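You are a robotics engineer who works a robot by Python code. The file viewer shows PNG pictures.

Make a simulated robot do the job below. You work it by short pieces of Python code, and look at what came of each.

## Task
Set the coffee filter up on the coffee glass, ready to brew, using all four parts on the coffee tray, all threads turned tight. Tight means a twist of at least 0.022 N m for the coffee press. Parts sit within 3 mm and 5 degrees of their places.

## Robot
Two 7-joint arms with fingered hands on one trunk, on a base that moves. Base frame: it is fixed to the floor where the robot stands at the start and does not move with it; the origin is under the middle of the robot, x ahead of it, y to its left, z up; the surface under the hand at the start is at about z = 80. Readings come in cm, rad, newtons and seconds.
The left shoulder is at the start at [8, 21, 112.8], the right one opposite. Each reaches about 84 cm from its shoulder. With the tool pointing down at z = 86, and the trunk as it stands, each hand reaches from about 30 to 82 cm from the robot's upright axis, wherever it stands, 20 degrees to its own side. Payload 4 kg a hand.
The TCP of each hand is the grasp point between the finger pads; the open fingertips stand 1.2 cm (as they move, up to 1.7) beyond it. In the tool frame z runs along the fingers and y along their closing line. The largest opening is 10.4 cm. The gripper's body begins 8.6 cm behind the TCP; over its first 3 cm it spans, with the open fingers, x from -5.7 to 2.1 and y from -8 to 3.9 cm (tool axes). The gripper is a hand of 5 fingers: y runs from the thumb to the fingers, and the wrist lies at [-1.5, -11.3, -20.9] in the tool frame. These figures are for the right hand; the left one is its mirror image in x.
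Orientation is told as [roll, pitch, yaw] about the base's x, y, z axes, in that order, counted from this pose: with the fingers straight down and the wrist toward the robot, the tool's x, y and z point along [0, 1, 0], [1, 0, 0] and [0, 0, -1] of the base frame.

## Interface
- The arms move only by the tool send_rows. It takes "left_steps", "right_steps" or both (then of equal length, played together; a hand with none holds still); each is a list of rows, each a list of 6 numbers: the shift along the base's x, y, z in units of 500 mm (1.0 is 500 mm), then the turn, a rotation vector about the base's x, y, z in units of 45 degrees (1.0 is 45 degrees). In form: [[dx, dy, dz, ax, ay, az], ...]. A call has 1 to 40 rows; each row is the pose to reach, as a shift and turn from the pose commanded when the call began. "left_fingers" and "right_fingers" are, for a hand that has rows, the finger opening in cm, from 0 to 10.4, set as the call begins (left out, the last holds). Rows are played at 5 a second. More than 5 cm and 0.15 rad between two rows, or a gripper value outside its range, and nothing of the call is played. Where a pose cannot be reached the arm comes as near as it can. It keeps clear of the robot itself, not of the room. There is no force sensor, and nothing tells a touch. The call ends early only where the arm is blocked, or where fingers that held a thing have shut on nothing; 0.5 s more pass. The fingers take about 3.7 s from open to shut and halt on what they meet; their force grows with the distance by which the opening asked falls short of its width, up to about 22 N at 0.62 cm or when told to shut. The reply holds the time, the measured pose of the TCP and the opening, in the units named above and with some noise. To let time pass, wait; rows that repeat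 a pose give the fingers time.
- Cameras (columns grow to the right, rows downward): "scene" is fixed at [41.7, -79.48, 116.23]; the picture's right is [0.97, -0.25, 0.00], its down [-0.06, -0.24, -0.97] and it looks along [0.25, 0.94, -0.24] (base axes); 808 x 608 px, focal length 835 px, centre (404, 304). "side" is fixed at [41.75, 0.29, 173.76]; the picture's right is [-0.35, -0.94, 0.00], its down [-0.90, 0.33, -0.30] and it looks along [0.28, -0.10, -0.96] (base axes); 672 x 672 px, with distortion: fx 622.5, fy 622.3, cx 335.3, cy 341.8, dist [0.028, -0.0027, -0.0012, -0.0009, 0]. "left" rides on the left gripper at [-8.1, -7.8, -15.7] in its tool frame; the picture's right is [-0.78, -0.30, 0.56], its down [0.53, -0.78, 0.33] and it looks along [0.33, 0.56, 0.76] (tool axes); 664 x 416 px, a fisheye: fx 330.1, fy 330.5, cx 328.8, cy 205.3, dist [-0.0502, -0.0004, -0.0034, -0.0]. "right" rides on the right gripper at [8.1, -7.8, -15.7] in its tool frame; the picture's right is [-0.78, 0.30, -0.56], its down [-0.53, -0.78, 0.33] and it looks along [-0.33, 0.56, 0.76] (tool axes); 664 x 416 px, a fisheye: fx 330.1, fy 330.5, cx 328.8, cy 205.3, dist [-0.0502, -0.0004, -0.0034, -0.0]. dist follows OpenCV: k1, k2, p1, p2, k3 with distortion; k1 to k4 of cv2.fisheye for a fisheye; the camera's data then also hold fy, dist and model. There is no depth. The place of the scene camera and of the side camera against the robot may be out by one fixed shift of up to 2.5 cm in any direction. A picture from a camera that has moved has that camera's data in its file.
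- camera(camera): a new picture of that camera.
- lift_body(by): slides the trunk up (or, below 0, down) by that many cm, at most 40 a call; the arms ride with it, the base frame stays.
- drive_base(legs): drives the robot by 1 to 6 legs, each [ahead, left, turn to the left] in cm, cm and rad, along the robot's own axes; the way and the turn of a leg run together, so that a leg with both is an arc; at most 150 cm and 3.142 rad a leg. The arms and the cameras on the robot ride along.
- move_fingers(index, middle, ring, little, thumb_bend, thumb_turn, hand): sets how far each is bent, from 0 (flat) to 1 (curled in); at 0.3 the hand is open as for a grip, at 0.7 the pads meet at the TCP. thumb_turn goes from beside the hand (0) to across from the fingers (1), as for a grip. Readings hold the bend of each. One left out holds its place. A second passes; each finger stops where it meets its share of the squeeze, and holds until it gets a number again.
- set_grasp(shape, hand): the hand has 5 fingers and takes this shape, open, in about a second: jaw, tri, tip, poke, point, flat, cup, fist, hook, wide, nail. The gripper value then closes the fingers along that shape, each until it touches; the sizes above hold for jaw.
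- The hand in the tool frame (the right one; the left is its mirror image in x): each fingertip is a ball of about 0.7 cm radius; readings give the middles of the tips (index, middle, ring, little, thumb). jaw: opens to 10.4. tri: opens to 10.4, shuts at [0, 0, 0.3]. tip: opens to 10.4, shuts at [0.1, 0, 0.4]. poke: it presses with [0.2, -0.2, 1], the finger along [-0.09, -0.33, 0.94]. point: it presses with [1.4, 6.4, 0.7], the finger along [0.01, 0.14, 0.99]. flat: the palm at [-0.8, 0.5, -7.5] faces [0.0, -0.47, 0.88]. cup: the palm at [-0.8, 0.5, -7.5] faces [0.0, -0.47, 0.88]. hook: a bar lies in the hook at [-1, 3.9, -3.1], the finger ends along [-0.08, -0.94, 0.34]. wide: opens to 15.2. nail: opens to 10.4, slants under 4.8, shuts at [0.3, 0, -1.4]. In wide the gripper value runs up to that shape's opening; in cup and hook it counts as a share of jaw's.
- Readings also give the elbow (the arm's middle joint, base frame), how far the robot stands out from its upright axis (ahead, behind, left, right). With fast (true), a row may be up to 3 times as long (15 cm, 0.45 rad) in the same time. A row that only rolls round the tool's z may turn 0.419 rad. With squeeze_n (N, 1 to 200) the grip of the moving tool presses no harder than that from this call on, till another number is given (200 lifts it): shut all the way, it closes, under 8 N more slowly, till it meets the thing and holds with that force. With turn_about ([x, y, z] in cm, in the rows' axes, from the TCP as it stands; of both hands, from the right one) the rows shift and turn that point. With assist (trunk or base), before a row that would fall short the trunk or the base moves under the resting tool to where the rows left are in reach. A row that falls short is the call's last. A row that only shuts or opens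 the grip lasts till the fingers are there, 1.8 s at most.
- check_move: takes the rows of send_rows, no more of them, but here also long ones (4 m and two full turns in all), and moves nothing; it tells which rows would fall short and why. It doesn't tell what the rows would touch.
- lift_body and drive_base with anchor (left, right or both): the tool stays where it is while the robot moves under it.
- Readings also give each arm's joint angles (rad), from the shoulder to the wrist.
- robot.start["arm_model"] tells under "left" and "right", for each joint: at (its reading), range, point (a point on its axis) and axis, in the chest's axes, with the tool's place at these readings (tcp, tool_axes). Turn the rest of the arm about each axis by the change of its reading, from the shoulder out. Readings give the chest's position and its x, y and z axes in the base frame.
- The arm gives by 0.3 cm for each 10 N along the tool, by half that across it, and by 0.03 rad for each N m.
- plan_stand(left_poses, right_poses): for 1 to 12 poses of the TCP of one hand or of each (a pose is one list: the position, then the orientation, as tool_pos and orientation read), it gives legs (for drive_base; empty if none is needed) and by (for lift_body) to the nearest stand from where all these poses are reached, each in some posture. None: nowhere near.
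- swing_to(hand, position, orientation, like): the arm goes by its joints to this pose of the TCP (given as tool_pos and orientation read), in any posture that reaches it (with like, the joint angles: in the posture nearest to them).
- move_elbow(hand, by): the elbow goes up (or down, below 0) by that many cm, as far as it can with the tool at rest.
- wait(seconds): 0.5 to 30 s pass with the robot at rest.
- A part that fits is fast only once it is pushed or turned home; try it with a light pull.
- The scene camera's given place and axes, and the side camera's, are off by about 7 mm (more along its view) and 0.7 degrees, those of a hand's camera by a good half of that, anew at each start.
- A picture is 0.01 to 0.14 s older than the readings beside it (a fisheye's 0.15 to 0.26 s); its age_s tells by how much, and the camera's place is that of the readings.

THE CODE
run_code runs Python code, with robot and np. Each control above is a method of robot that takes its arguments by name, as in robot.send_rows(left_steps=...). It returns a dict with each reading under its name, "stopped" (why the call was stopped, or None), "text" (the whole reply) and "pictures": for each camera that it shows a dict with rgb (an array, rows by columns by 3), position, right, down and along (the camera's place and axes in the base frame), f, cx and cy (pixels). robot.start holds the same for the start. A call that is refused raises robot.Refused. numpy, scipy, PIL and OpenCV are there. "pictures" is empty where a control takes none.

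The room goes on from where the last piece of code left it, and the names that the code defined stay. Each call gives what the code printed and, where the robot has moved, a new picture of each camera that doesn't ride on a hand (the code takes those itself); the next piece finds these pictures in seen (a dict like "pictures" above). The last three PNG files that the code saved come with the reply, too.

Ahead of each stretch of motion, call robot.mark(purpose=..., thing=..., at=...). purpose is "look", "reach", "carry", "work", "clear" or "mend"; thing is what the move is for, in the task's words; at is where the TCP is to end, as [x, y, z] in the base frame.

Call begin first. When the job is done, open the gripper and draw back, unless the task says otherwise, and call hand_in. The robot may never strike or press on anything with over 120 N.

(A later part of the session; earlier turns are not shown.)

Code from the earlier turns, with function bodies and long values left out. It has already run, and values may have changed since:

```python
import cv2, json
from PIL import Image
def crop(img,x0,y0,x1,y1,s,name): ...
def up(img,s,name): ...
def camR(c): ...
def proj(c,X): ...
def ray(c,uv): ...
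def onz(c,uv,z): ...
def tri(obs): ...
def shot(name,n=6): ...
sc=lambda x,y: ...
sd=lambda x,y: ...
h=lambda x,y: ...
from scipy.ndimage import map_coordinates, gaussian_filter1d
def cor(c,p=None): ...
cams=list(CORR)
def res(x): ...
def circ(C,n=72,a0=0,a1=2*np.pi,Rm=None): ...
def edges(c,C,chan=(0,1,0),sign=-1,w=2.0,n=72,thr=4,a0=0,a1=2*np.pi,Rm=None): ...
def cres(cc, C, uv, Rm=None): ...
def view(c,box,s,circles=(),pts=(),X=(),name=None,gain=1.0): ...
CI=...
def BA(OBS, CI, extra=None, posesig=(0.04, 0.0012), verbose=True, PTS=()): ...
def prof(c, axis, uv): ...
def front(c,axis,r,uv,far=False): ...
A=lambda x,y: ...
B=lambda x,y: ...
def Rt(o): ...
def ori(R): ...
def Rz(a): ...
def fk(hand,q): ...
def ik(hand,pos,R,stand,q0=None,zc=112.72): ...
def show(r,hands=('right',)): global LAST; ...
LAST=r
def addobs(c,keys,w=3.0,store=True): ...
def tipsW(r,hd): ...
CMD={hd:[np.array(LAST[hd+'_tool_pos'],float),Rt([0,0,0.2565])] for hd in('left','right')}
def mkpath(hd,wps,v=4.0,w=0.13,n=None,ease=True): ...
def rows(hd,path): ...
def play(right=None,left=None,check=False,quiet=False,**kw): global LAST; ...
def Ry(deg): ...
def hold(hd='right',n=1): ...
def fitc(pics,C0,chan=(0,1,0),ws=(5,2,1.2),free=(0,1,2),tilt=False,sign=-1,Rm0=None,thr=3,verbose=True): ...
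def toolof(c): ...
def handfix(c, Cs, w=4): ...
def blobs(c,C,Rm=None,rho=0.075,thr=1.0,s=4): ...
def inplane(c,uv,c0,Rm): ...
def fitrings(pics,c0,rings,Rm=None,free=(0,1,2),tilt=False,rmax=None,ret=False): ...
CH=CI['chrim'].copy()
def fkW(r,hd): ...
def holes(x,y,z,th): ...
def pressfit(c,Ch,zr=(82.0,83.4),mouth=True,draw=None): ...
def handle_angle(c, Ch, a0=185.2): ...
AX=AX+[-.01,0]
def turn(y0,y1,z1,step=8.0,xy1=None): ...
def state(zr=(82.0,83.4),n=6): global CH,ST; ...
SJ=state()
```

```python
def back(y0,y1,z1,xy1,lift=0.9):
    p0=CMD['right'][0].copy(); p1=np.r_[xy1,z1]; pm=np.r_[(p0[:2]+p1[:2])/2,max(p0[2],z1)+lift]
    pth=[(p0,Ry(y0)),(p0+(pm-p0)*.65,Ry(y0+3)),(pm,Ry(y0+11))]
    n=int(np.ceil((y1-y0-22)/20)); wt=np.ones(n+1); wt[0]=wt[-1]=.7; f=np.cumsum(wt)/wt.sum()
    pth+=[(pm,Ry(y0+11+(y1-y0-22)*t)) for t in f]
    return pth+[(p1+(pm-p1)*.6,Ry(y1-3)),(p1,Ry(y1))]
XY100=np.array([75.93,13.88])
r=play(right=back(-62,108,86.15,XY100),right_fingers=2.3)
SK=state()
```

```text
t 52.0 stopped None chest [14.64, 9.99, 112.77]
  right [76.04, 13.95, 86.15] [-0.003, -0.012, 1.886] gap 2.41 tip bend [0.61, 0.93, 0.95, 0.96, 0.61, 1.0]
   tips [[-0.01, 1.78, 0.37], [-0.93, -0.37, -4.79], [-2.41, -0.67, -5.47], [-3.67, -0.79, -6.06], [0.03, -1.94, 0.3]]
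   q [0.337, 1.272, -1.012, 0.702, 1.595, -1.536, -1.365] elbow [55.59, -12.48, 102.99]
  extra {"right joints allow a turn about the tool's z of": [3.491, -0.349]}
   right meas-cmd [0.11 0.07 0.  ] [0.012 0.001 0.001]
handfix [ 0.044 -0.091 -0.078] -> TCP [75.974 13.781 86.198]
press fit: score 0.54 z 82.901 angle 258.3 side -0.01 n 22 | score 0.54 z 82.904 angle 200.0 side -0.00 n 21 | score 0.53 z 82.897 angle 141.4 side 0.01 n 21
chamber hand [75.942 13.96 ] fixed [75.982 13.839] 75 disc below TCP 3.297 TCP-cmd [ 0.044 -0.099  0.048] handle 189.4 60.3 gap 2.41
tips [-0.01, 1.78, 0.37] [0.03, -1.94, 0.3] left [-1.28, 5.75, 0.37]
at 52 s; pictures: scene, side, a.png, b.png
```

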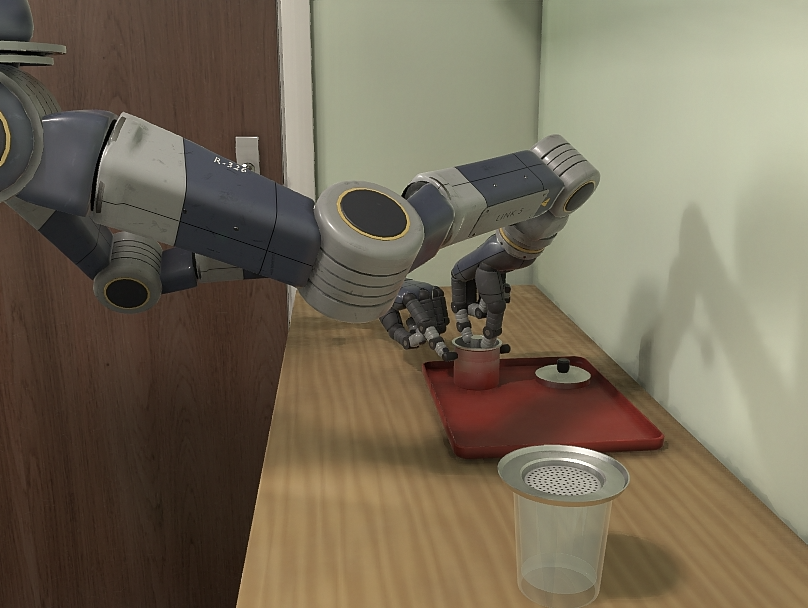

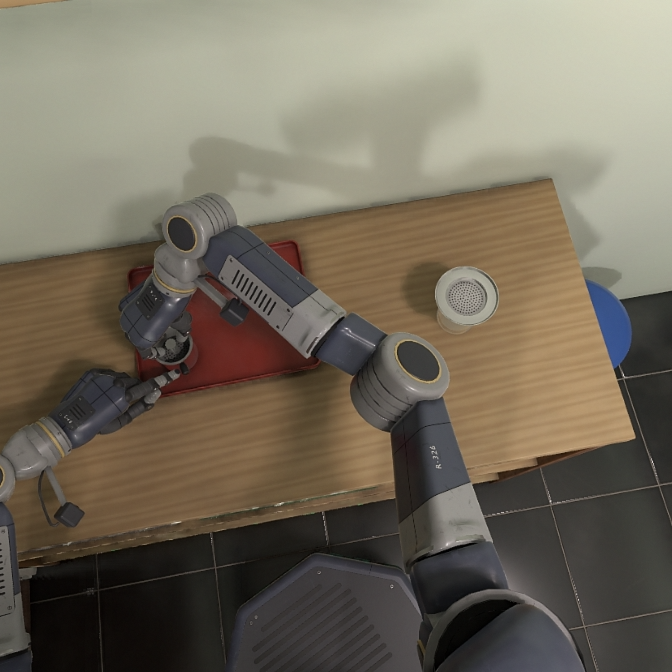

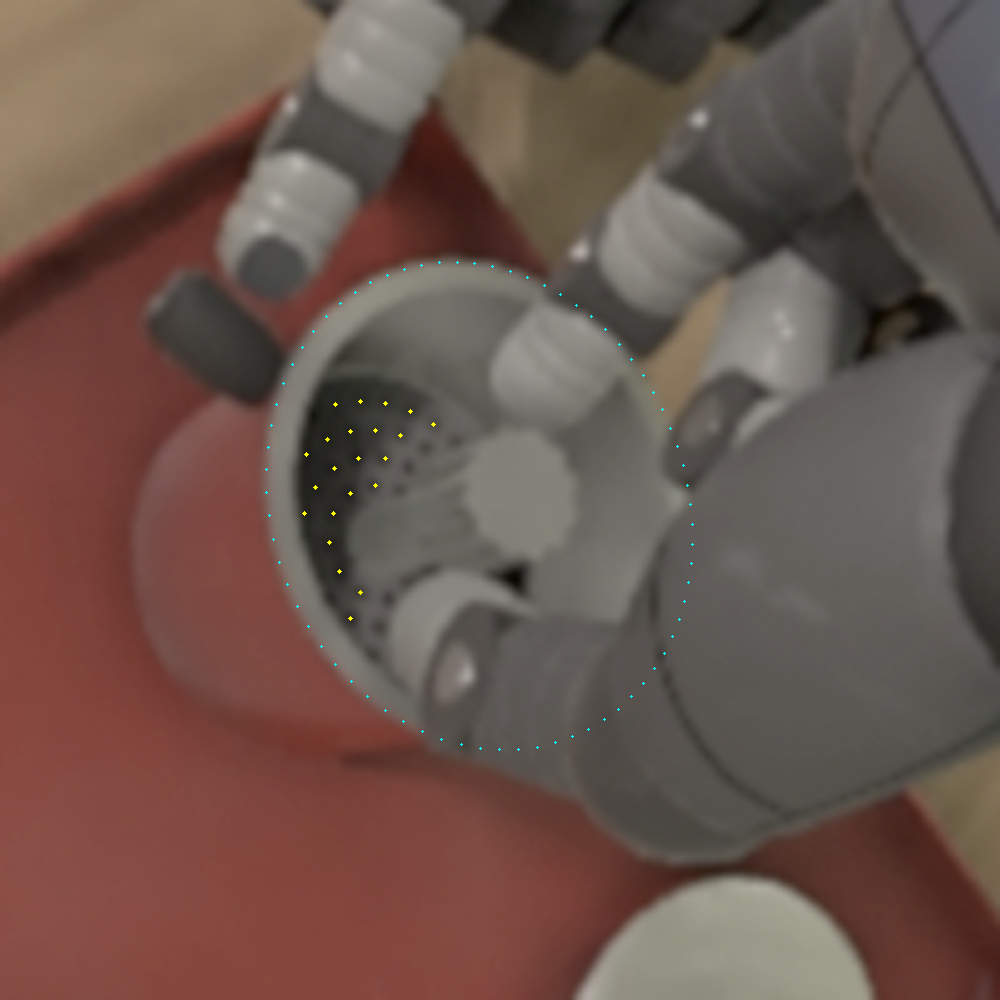

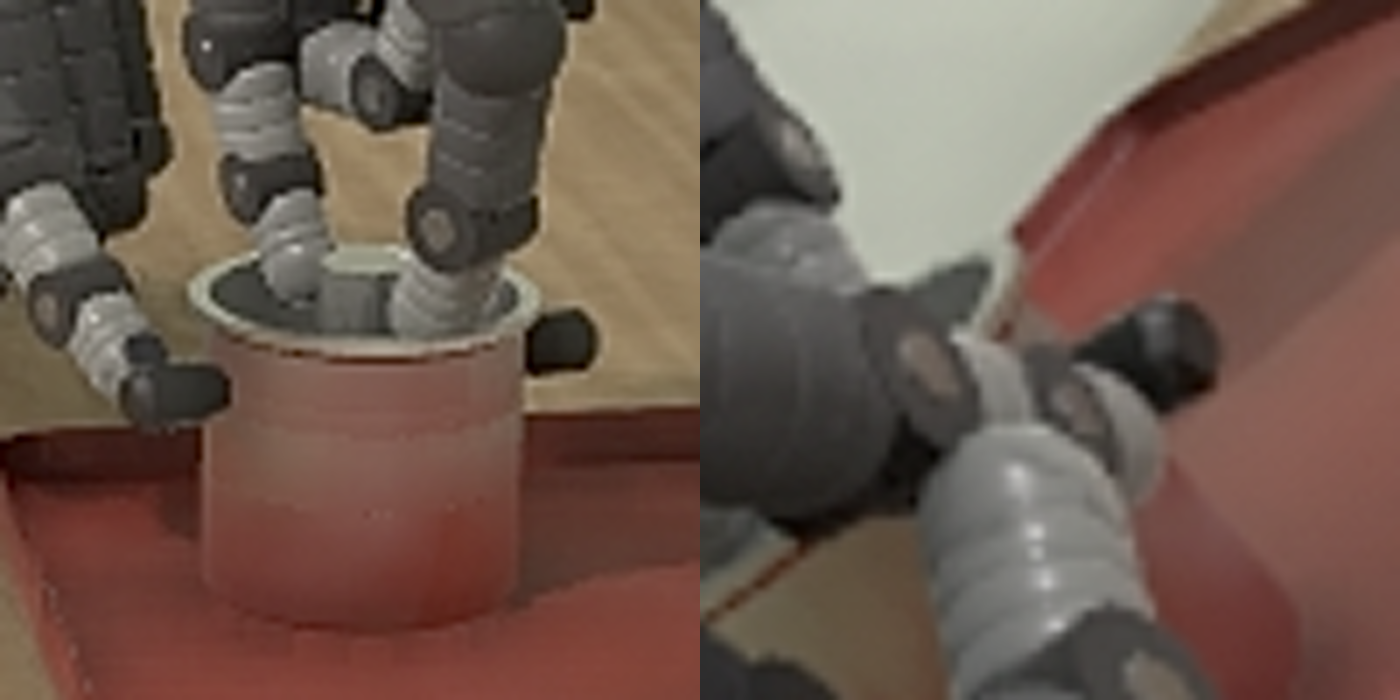

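```python
r=play(right=hold()+turn(108,-58,86.0,xy1=XY100+[-.05,-.2]),right_fingers=1.2,squeeze_n=4,quiet=True)
SL=state(); print(LAST['time_s'])
```

```text
right meas-cmd [-0.07  0.12  0.02] [-0.001 -0.003 -0.003]
handfix [ 0.    -0.025 -0.048] -> TCP [75.887 13.867 86.115]
press fit: score 0.64 z 82.888 angle 34.2 side 0.01 n 24 | score 0.63 z 82.879 angle 92.3 side 0.01 n 24 | score 0.58 z 82.902 angle 336.0 side 0.02 n 21
chamber hand [76.076 13.832] fixed [76.144 13.885] 46 disc below TCP 3.228 TCP-cmd [0.007 0.187 0.115] handle 186.4 61.6 gap 1.36
tips [0.14, 1.32, 0.43] [0.07, -1.45, 0.19] left [-1.28, 5.75, 0.37]
57.4
at 57 s; pictures: scene, side, a.png, b.png
```

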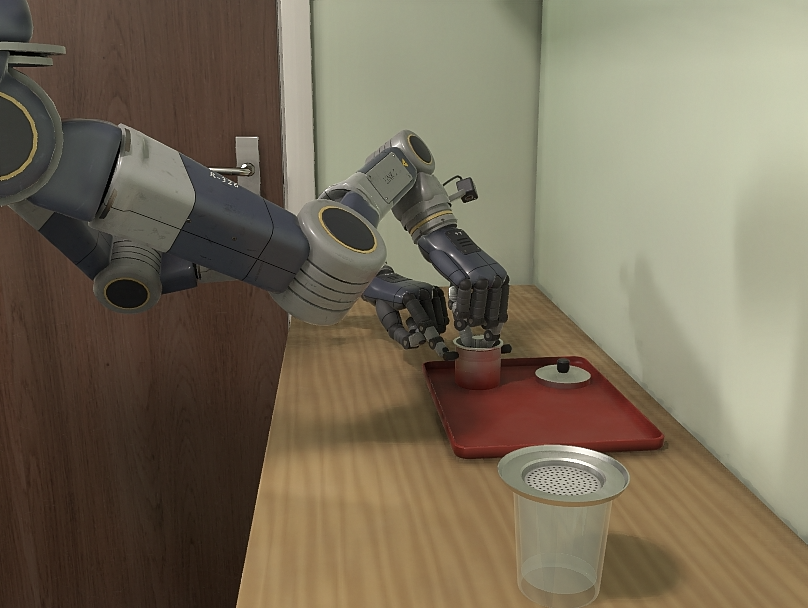

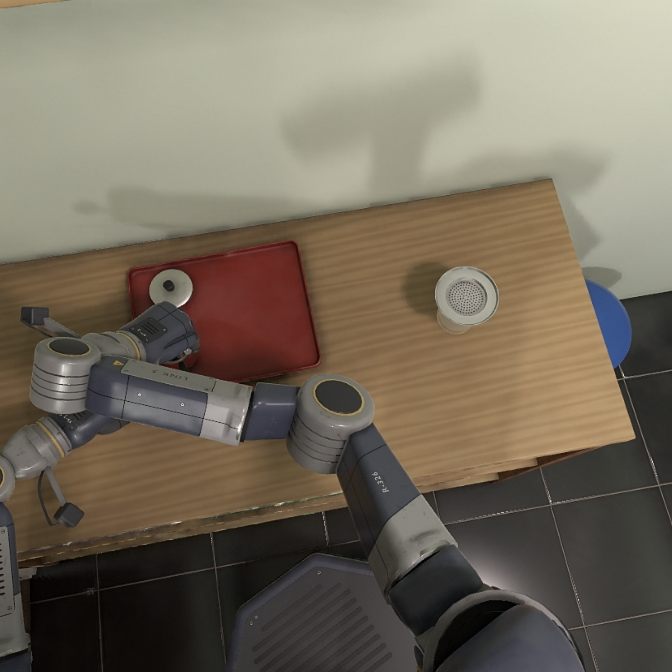

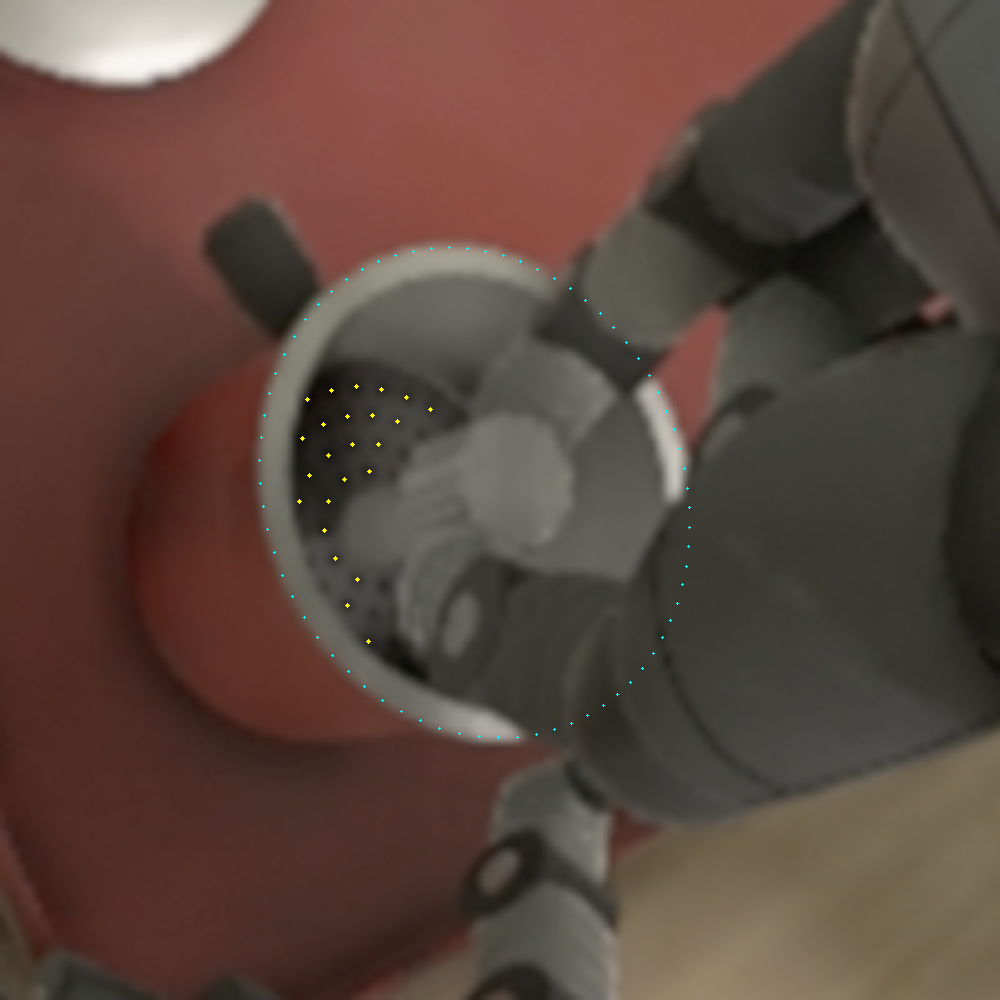

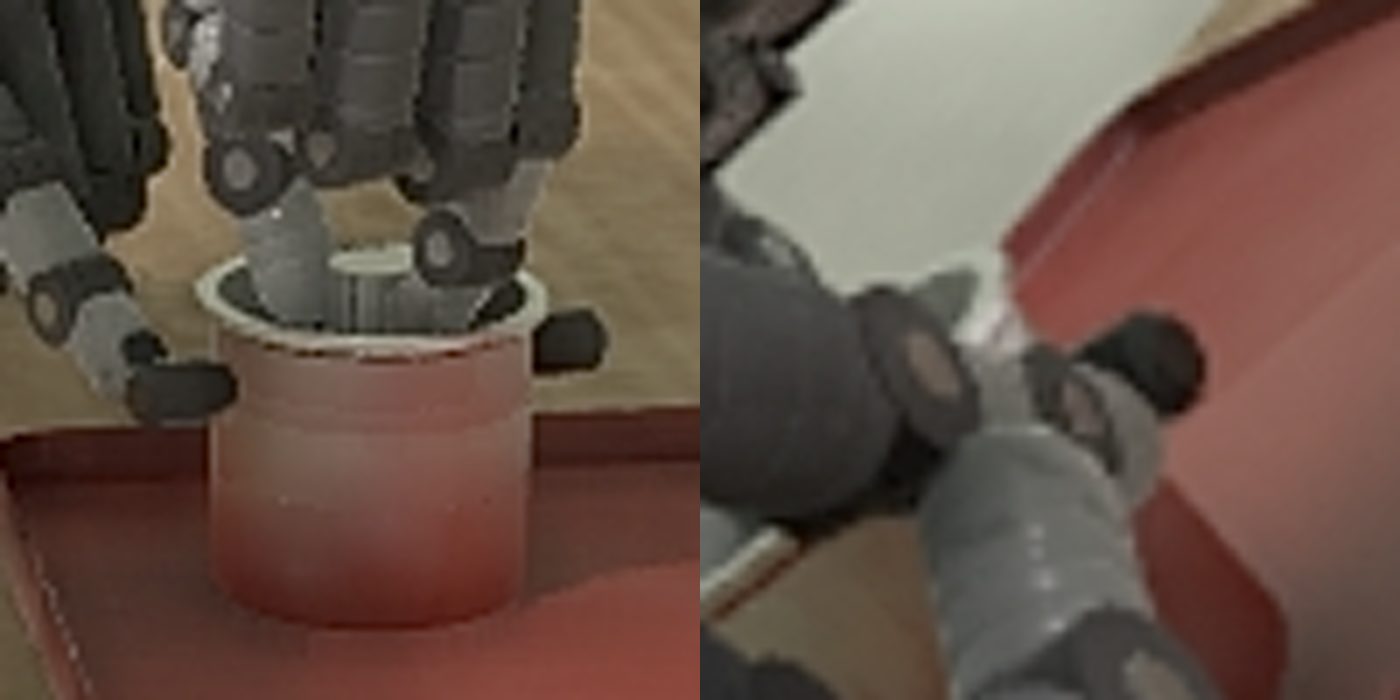

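```python
r=play(right=back(-58,108,86.12,np.array([76.08,13.9])),right_fingers=2.3,quiet=True)
SM=state(); print(LAST['time_s'])
a=view(SK['scene'],(450,325,505,360),14,gain=1.3); b=view(SM['scene'],(450,325,505,360),14,gain=1.3); Image.fromarray(np.vstack([a,b])).save('c.png')
```

```text
right meas-cmd [ 0.12  0.18 -0.03] [0.01  0.002 0.001]
handfix [-0.028 -0.04   0.018] -> TCP [76.127 13.823 86.138]
press fit: score 0.55 z 82.893 angle 35.4 side -0.00 n 20 | score 0.54 z 82.875 angle 336.7 side 0.01 n 20 | score 0.54 z 82.875 angle 93.4 side -0.01 n 20
chamber hand [76.172 13.907] fixed [76.144 13.886] 74 disc below TCP 3.245 TCP-cmd [ 0.047 -0.077  0.018] handle 188.4 59.3 gap 2.31
tips [0.07, 1.82, 0.38] [0.05, -1.91, 0.22] left [-1.28, 5.75, 0.37]
61.3
at 61 s; pictures: scene, side, a.png, b.png, c.png
```

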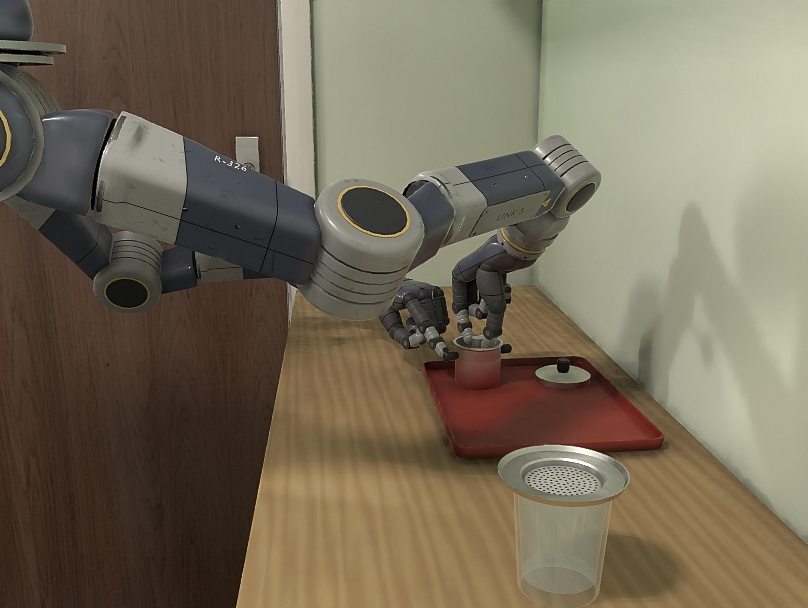

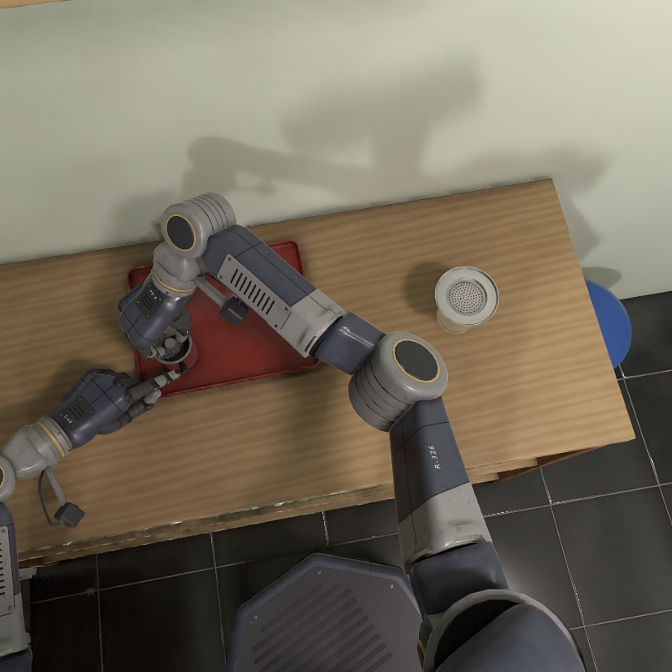

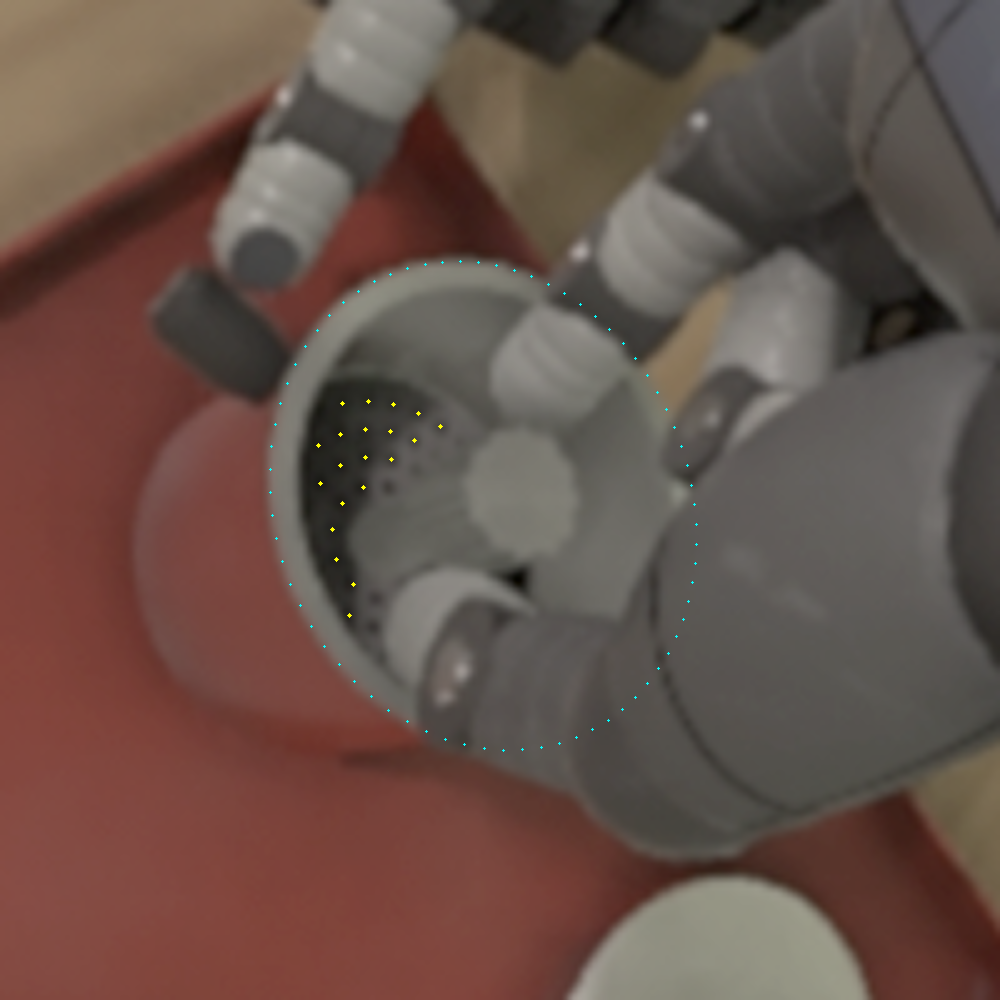

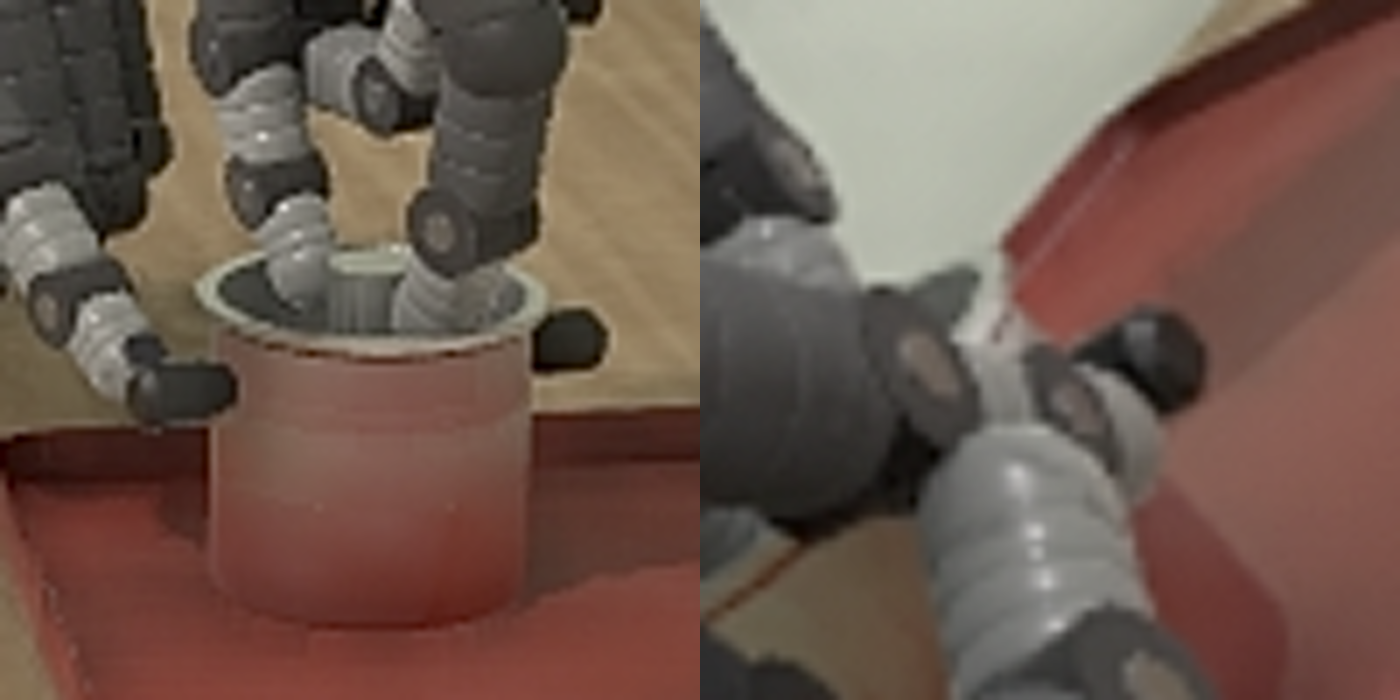

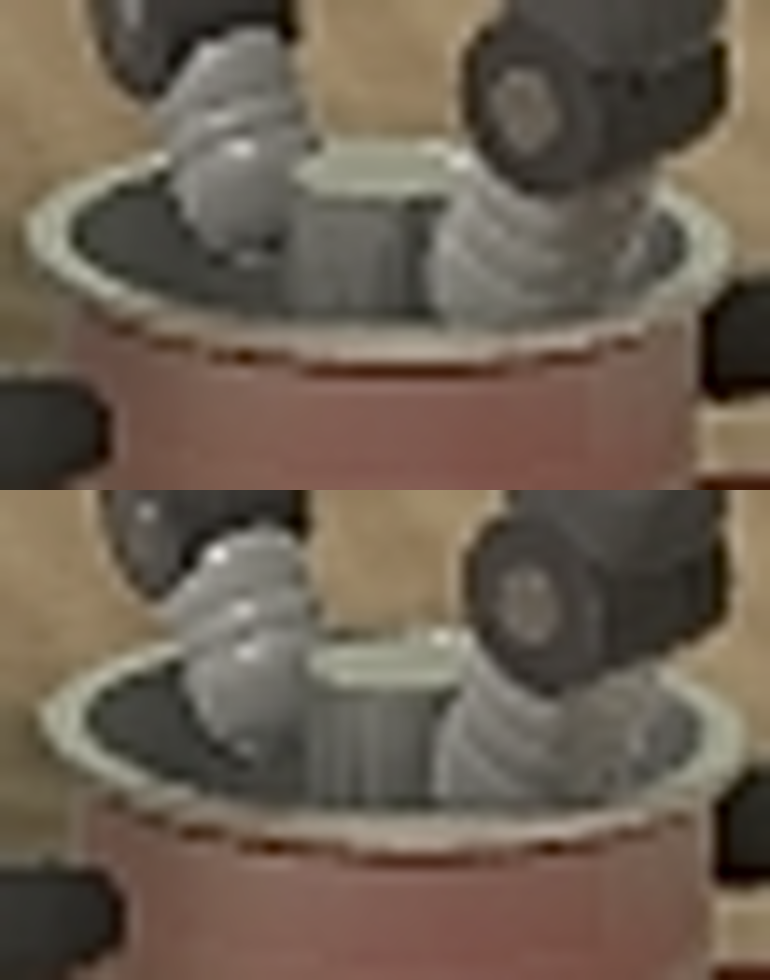

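```python
r=play(right=hold()+turn(108,-58,85.98,xy1=np.array([75.85,13.68])),right_fingers=1.2,squeeze_n=4,quiet=True)
SN=state(); print(LAST['time_s'],'expected angle',(35.4-166)%360)
Image.fromarray(np.vstack([view(S['scene'],(450,328,505,353),14,gain=1.3) for S in(SJ,SL,SN)])).save('c.png')
```

```text
right meas-cmd [-0.07 -0.03 -0.02] [ 0.002 -0.001 -0.001]
handfix [-0.003 -0.03  -0.065] -> TCP [76.006 13.649 86.01 ]
press fit: score 0.57 z 82.815 angle 231.1 side 0.01 n 20 | score 0.56 z 82.829 angle 173.0 side 0.02 n 20 | score 0.55 z 82.807 angle 289.3 side 0.01 n 20
chamber hand [76.017 13.626] fixed [75.986 13.839] 45 disc below TCP 3.195 TCP-cmd [ 0.156 -0.031  0.03 ] handle 187.4 61.2 gap 1.17
tips [0.18, 1.21, 0.41] [0.06, -1.46, 0.27] left [-1.28, 5.75, 0.37]
67.5 expected angle 229.4
at 68 s; pictures: scene, side, a.png, b.png, c.png
```

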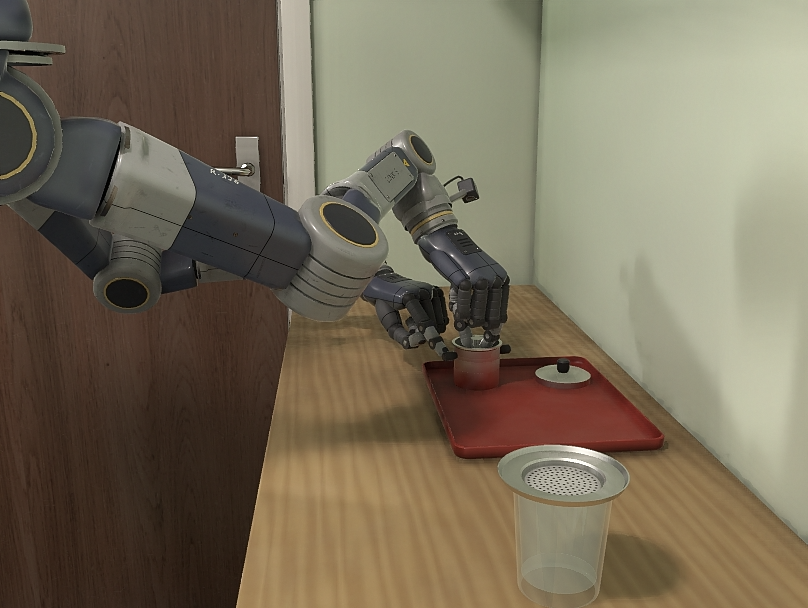

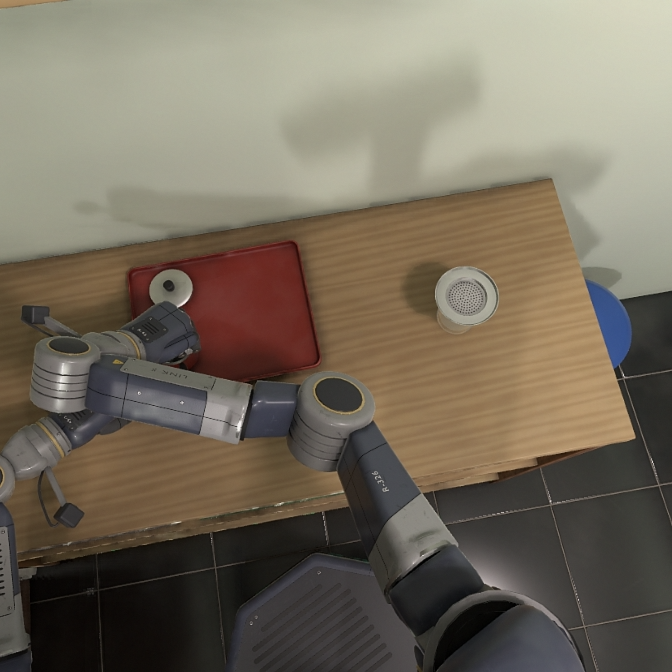

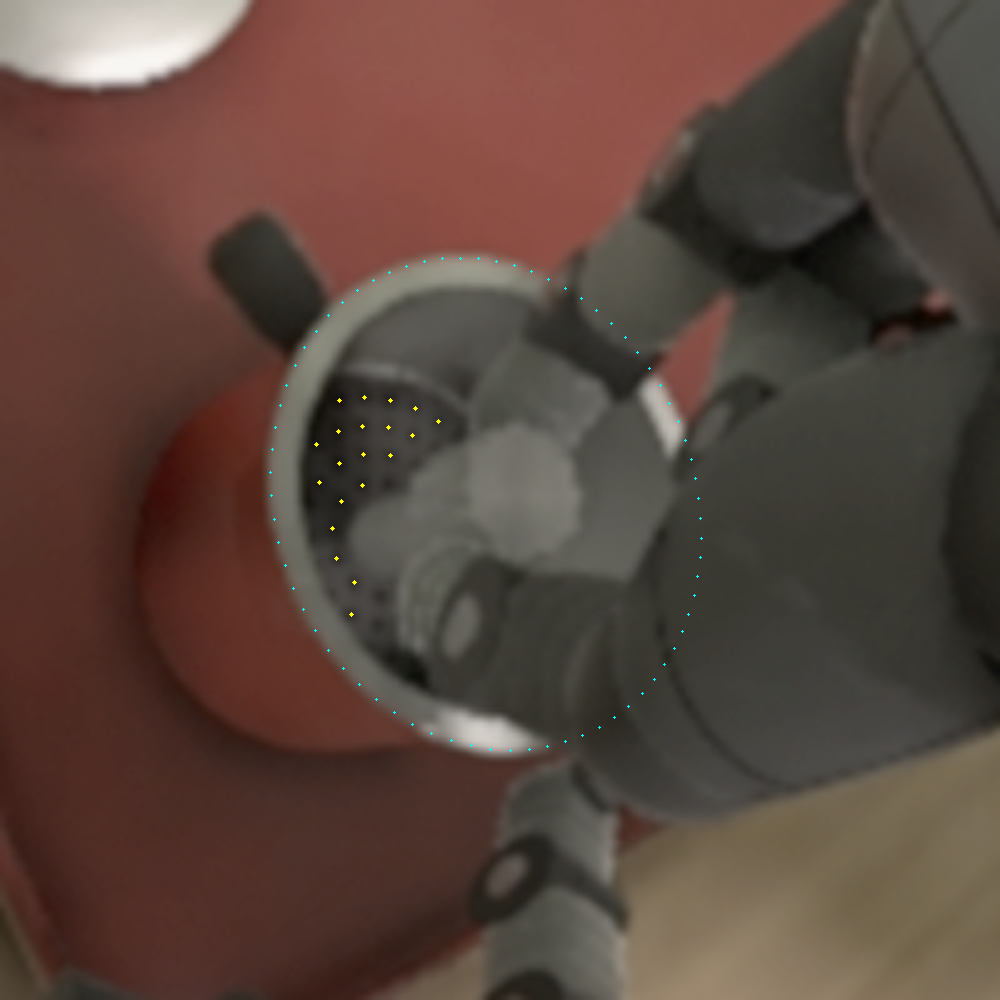

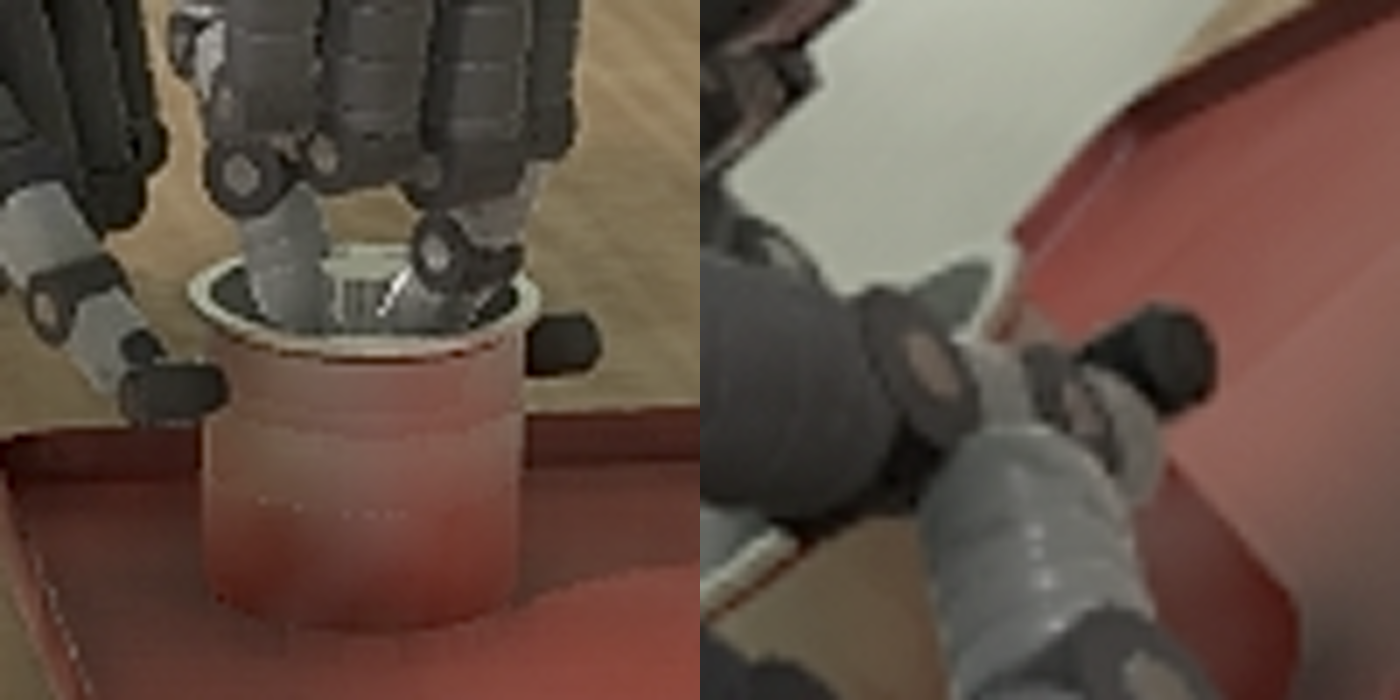

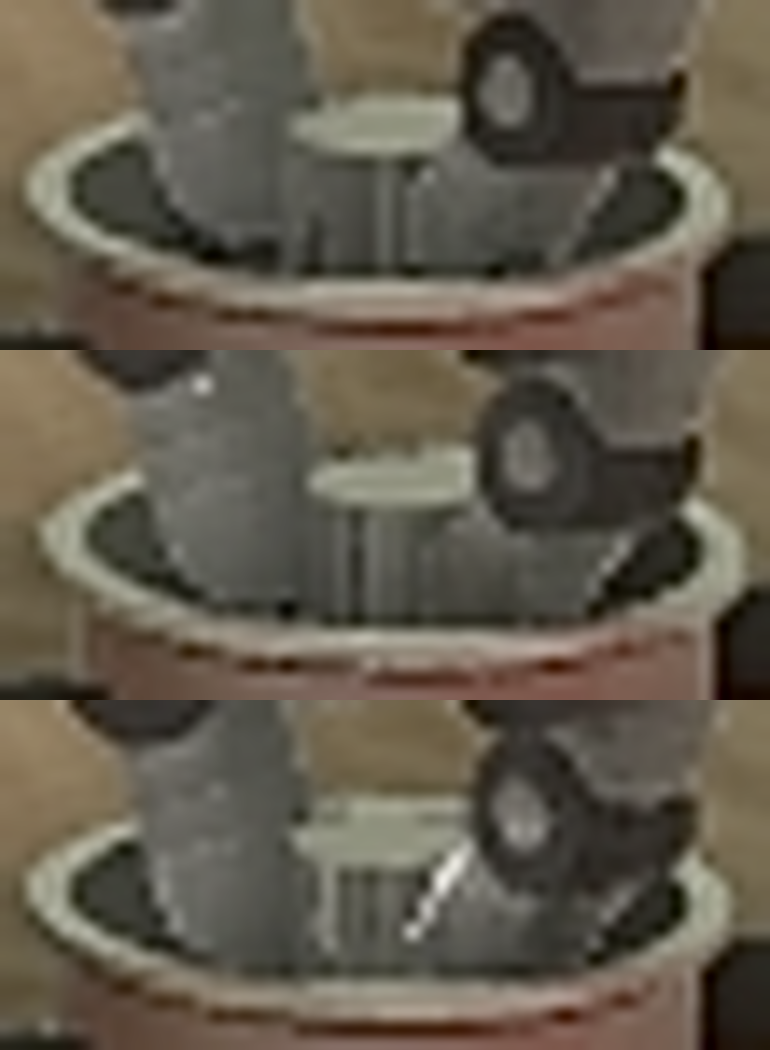

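```python
def pressfit2(c,Ch,zr,exp):
    import io,contextlib,re
    b=io.StringIO()
    with contextlib.redirect_stdout(b): x=pressfit(c,Ch,zr,draw='a.png')
    t=b.getvalue(); print(t.strip()); v=np.array([[float(k) for k in m] for m in re.findall(r'score (\S+) z (\S+) angle (\S+)',t)])
    v=v[v[:,0]>v[0,0]*.85]; lag=(v[:,2]-exp+180)%360-180
    return v[:,1].mean(),lag[np.abs(lag).argmin()],lag[0]
def state2(exp,zr=(82.0,83.1)):
    global ST,CH
    S={k:shot(k,6 if k=='right' else 3) for k in cams}
    Cn,_,es=fitc([S['scene'],S['side']],CH,free=(0,1),ws=(2,1.2,1.2),verbose=False)
    c=handfix(S['right'],[Cn,CI['lid']],w=6)
    Ch,_,_=fitc([c],Cn,free=(0,1),ws=(4,1.2),verbose=False); CH=Cn
    z,lag,lag0=pressfit2(c,Ch,zr,exp); pt,Rtl=toolof(c); ha=handle_angle(c,Ch)
    print('>> t',LAST['time_s'],'chamber',Cn[:2],'disc z %.3f lag %.1f (best %.1f)'%(z,lag,lag0),'knob in tool',(Rtl.T@(np.r_[Ch[:2],z+3.54]-pt)).round(2),'handle',*ha,'gap',LAST['right_finger_gap'],'tips',LAST['right_fingertips'][0],LAST['right_fingertips'][4],'left',LAST['left_fingertips'][0])
    a=view(S['scene'],(425,300,525,400),6,gain=1.3); b=view(S['left'],(265,115,365,215),6,gain=1.3)
    Image.fromarray(np.hstack([a,b])).save('b.png'); S.update(c=c,Ch=Ch,z=z,lag=lag,lag0=lag0,ang=(exp+lag)%360,ha=ha[0]); ST=S
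    return S
CH[:2]=[75.986,13.839]; ST=dict(z=82.815,ang=231.1); HIST=[]
def cycle():
    z=ST['z']; ang=ST['ang']; zc=z+3.37
    r=play(right=back(-58,108,zc,CH[:2]+[-.03,.04]),right_fingers=2.15 if z>82.6 else 1.98,quiet=True)
    if r['stopped']: return False
    S=state2(ang+1); HIST.append(S)
    if abs(S['lag'])>6 or np.linalg.norm(CH[:2]-CMD['right'][0][:2])>.3: return False
    r=play(right=hold()+turn(108,-58,zc-.13,step=8.3,xy1=np.array([75.85,13.68])),right_fingers=1.2,squeeze_n=4,quiet=True)
    if r['stopped']: return False
    S=state2(S['ang']-165); HIST.append(S)
    return abs(S['lag'])<5 and abs(S['ha']-187.5)<4 and np.linalg.norm(CH[:2]-[76,13.85])<.35 and S['z']<z-.015
for i in range(3):
    ok=cycle(); print('ok',ok)
    if not ok: break
```

```text
right meas-cmd [ 0.134  0.031 -0.065] [ 0.008  0.004 -0.001]
handfix [-0.023 -0.069 -0.006] -> TCP [76.025 13.724 86.192]
press fit: score 0.56 z 82.798 angle 232.1 side 0.02 n 22 | score 0.54 z 82.799 angle 173.8 side 0.02 n 22 | score 0.53 z 82.797 angle 290.7 side 0.01 n 21
>> t 71.5 chamber [76.018 13.754] disc z 82.798 lag 0.0 (best 0.0) knob in tool [ 0.01  0.03 -0.15] handle 188.7 58.1 gap 1.95 tips [0.03, 1.77, 0.34] [0.0, -1.89, 0.28] left [-1.28, 5.75, 0.37]
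   right meas-cmd [ 0.02  -0.06  -0.085] [-0.005 -0.003 -0.006]
handfix [-0.017  0.146 -0.044] -> TCP [76.005 13.827 86.074]
press fit: score 0.59 z 82.760 angle 124.6 side 0.00 n 22 | score 0.58 z 82.783 angle 8.3 side 0.01 n 21 | score 0.58 z 82.761 angle 66.6 side 0.01 n 20
>> t 76.3 chamber [76.148 13.745] disc z 82.768 lag -0.5 (best 57.5) knob in tool [ 0.09  0.14 -0.23] handle 185.7 61.6 gap 1.56 tips [0.02, 1.31, 0.43] [0.07, -1.38, 0.28] left [-1.28, 5.75, 0.37]
ok True
   right meas-cmd [ 0.212  0.035 -0.058] [0.009 0.005 0.   ]
handfix [ 0.106 -0.126  0.061] -> TCP [76.199 13.646 86.189]
press fit: score 0.55 z 82.834 angle 68.5 side 0.00 n 21 | score 0.54 z 82.806 angle 9.5 side 0.01 n 21 | score 0.54 z 82.839 angle 127.0 side 0.00 n 21
>> t 80.2 chamber [76.118 13.775] disc z 82.826 lag 0.9 (best 0.9) knob in tool [ 0.04  0.13 -0.18] handle 187.0 57.9 gap 2.2 tips [0.08, 1.76, 0.33] [0.03, -1.81, 0.3] left [-1.28, 5.75, 0.37]
   right meas-cmd [ 0.03  -0.01  -0.008] [-0.003 -0.002  0.   ]
handfix [-0.071  0.021 -0.061] -> TCP [75.933 13.847 86.012]
press fit: score 0.58 z 82.752 angle 203.3 side 0.01 n 22 | score 0.57 z 82.774 angle 262.2 side 0.00 n 21 | score 0.55 z 82.770 angle 320.4 side 0.00 n 20
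>> t 85.6 chamber [76.075 13.85 ] disc z 82.765 lag -1.3 (best -60.2) knob in tool [ 0.12  0.07 -0.29] handle 188.4 61.6 gap 1.39 tips [0.08, 1.14, 0.41] [0.12, -1.34, 0.33] left [-1.41, 6.18, 0.03]
ok False
at 86 s; pictures: scene, side, a.png, b.png
```

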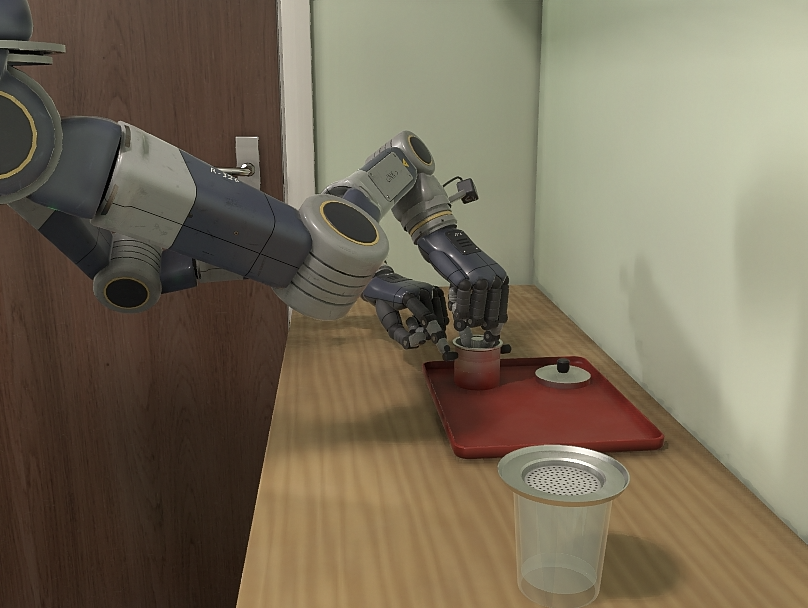

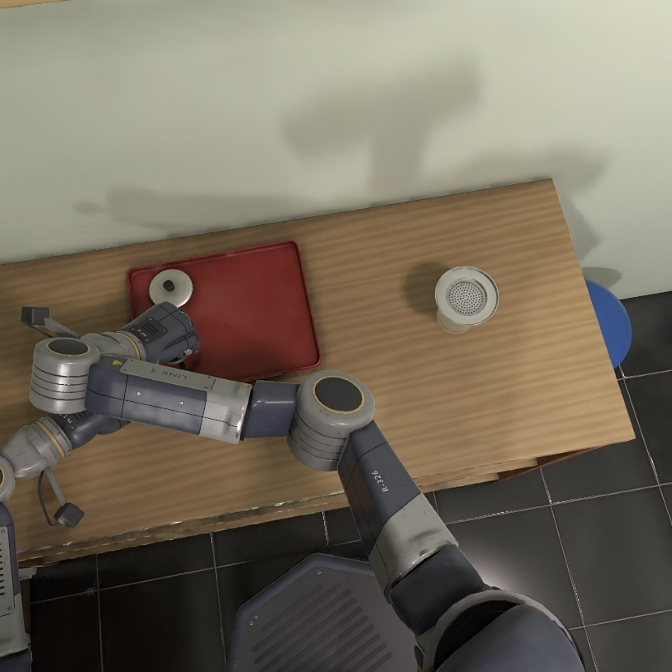

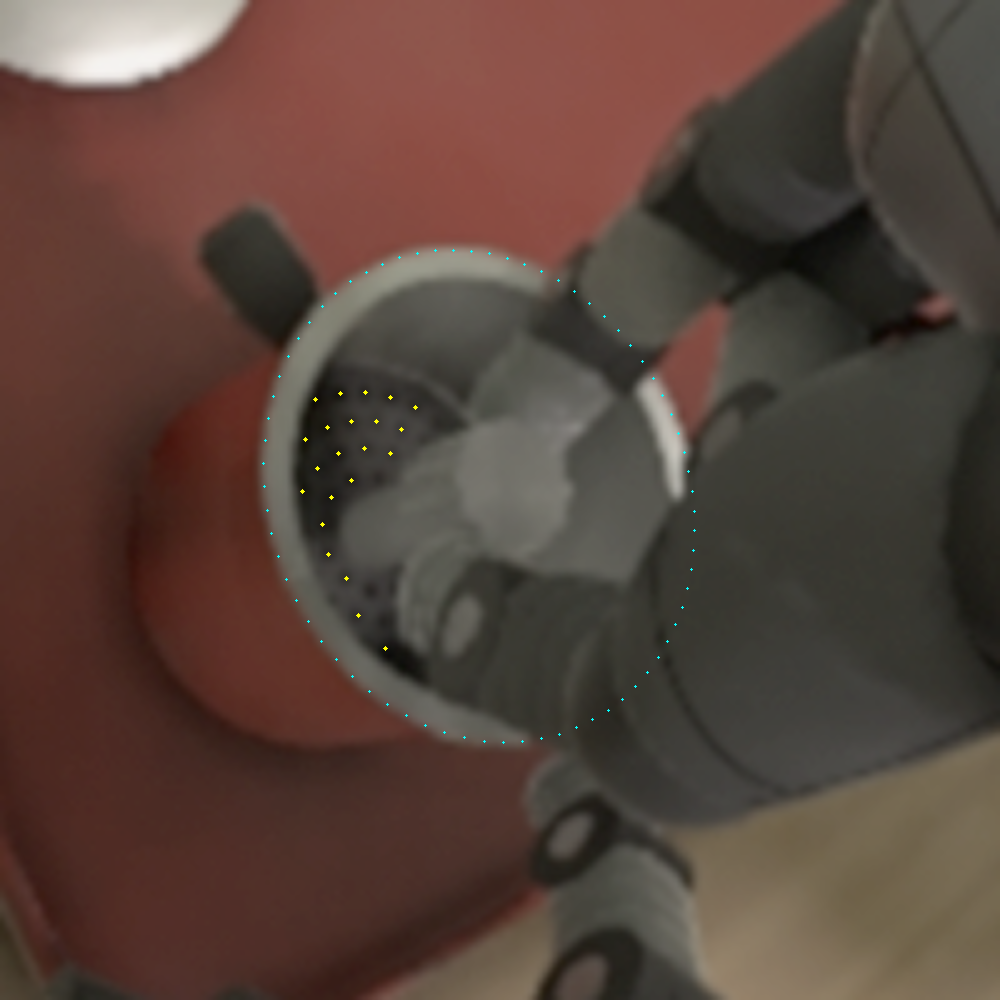

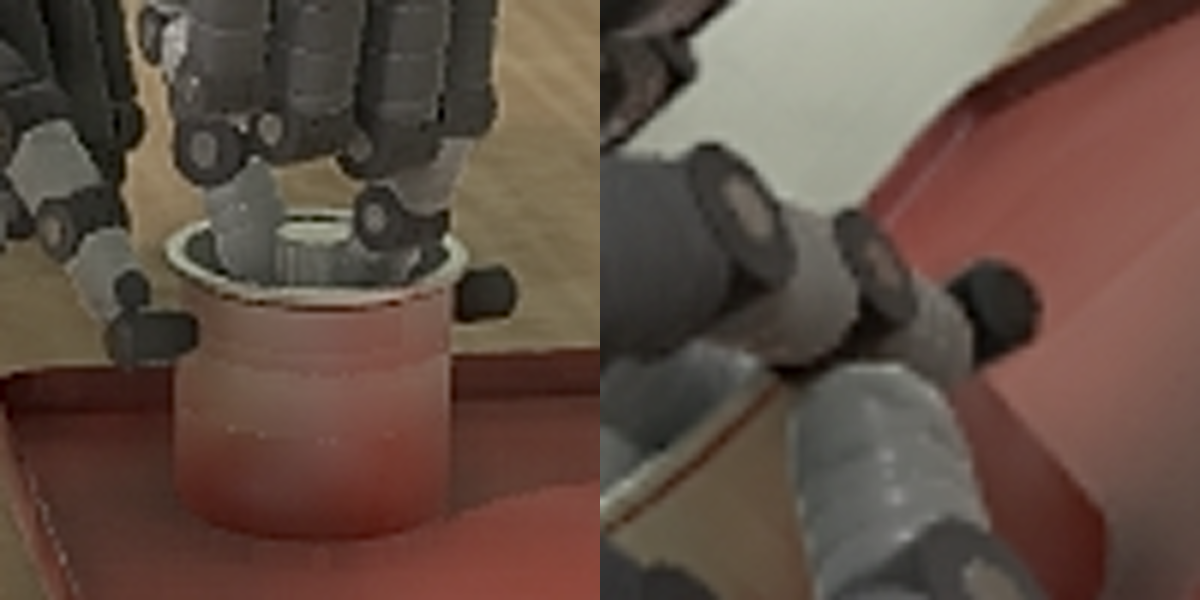

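```python
print(LAST['text'])
Image.fromarray(np.vstack([view(S['scene'],(420,322,515,365),8,gain=1.3) for S in(SN,HIST[1],HIST[2],HIST[3])])).save('a.png')
Image.fromarray(np.hstack([view(S['left'],(190,120,380,290),4,gain=1.3) for S in(HIST[1],HIST[3])])).save('b.png')
Image.fromarray(np.hstack([view(S['c'],(270,230,345,310),7,gain=2.2) for S in(HIST[2],HIST[3])])).save('c.png')
```

```text
time_s: 85.6
left_tool_pos: [70.86, 20.06, 81.63]
left_orientation: [-0.001, -0.559, -1.133]
left_finger_gap: 9.6
left_shape: point
left_bend: [0.29, 1.0, 1.0, 1.0, 0.99, 0.87]
left_fingertips: [[-1.41, 6.18, 0.03], [0.9, -0.72, -5.76], [2.52, -0.93, -6.34], [3.75, -0.93, -6.71], [-1.82, 3.05, -2.71]]
left_joint angles: [0.269, 0.798, -0.799, 0.983, 1.674, -1.07, -1.328]
left_elbow: [33.68, 44.03, 90.94]
right_tool_pos: [75.88, 13.67, 86.0]
right_orientation: [0.0, -0.004, -1.012]
right_finger_gap: 1.39
right_shape: tip
right_bend: [0.65, 0.98, 0.99, 1.0, 0.65, 1.0]
right_fingertips: [[0.08, 1.14, 0.41], [-0.89, -0.26, -5.42], [-2.48, -0.45, -6.21], [-3.7, -0.74, -6.63], [0.12, -1.34, 0.33]]
right_joint angles: [0.014, 1.192, -1.037, 0.942, 0.312, -1.983, 1.852]
right_elbow: [54.35, -3.77, 100.66]
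right joints allow a turn about the tool's z of: [0.698, -3.316]
trunk travel left (down, up): [-50.3, 33.7]
robot x, y, heading: [13.98, 9.79, 0.253]
stands out: [64.1, 27.0, 35.1, 30.8]
chest position: [14.51, 9.91, 112.89]
chest axes: [[0.9674, 0.2534, -0.0031], [-0.2534, 0.9674, -0.0002], [0.003, 0.001, 1.0]]
at 86 s; pictures: a.png, b.png, c.png
```

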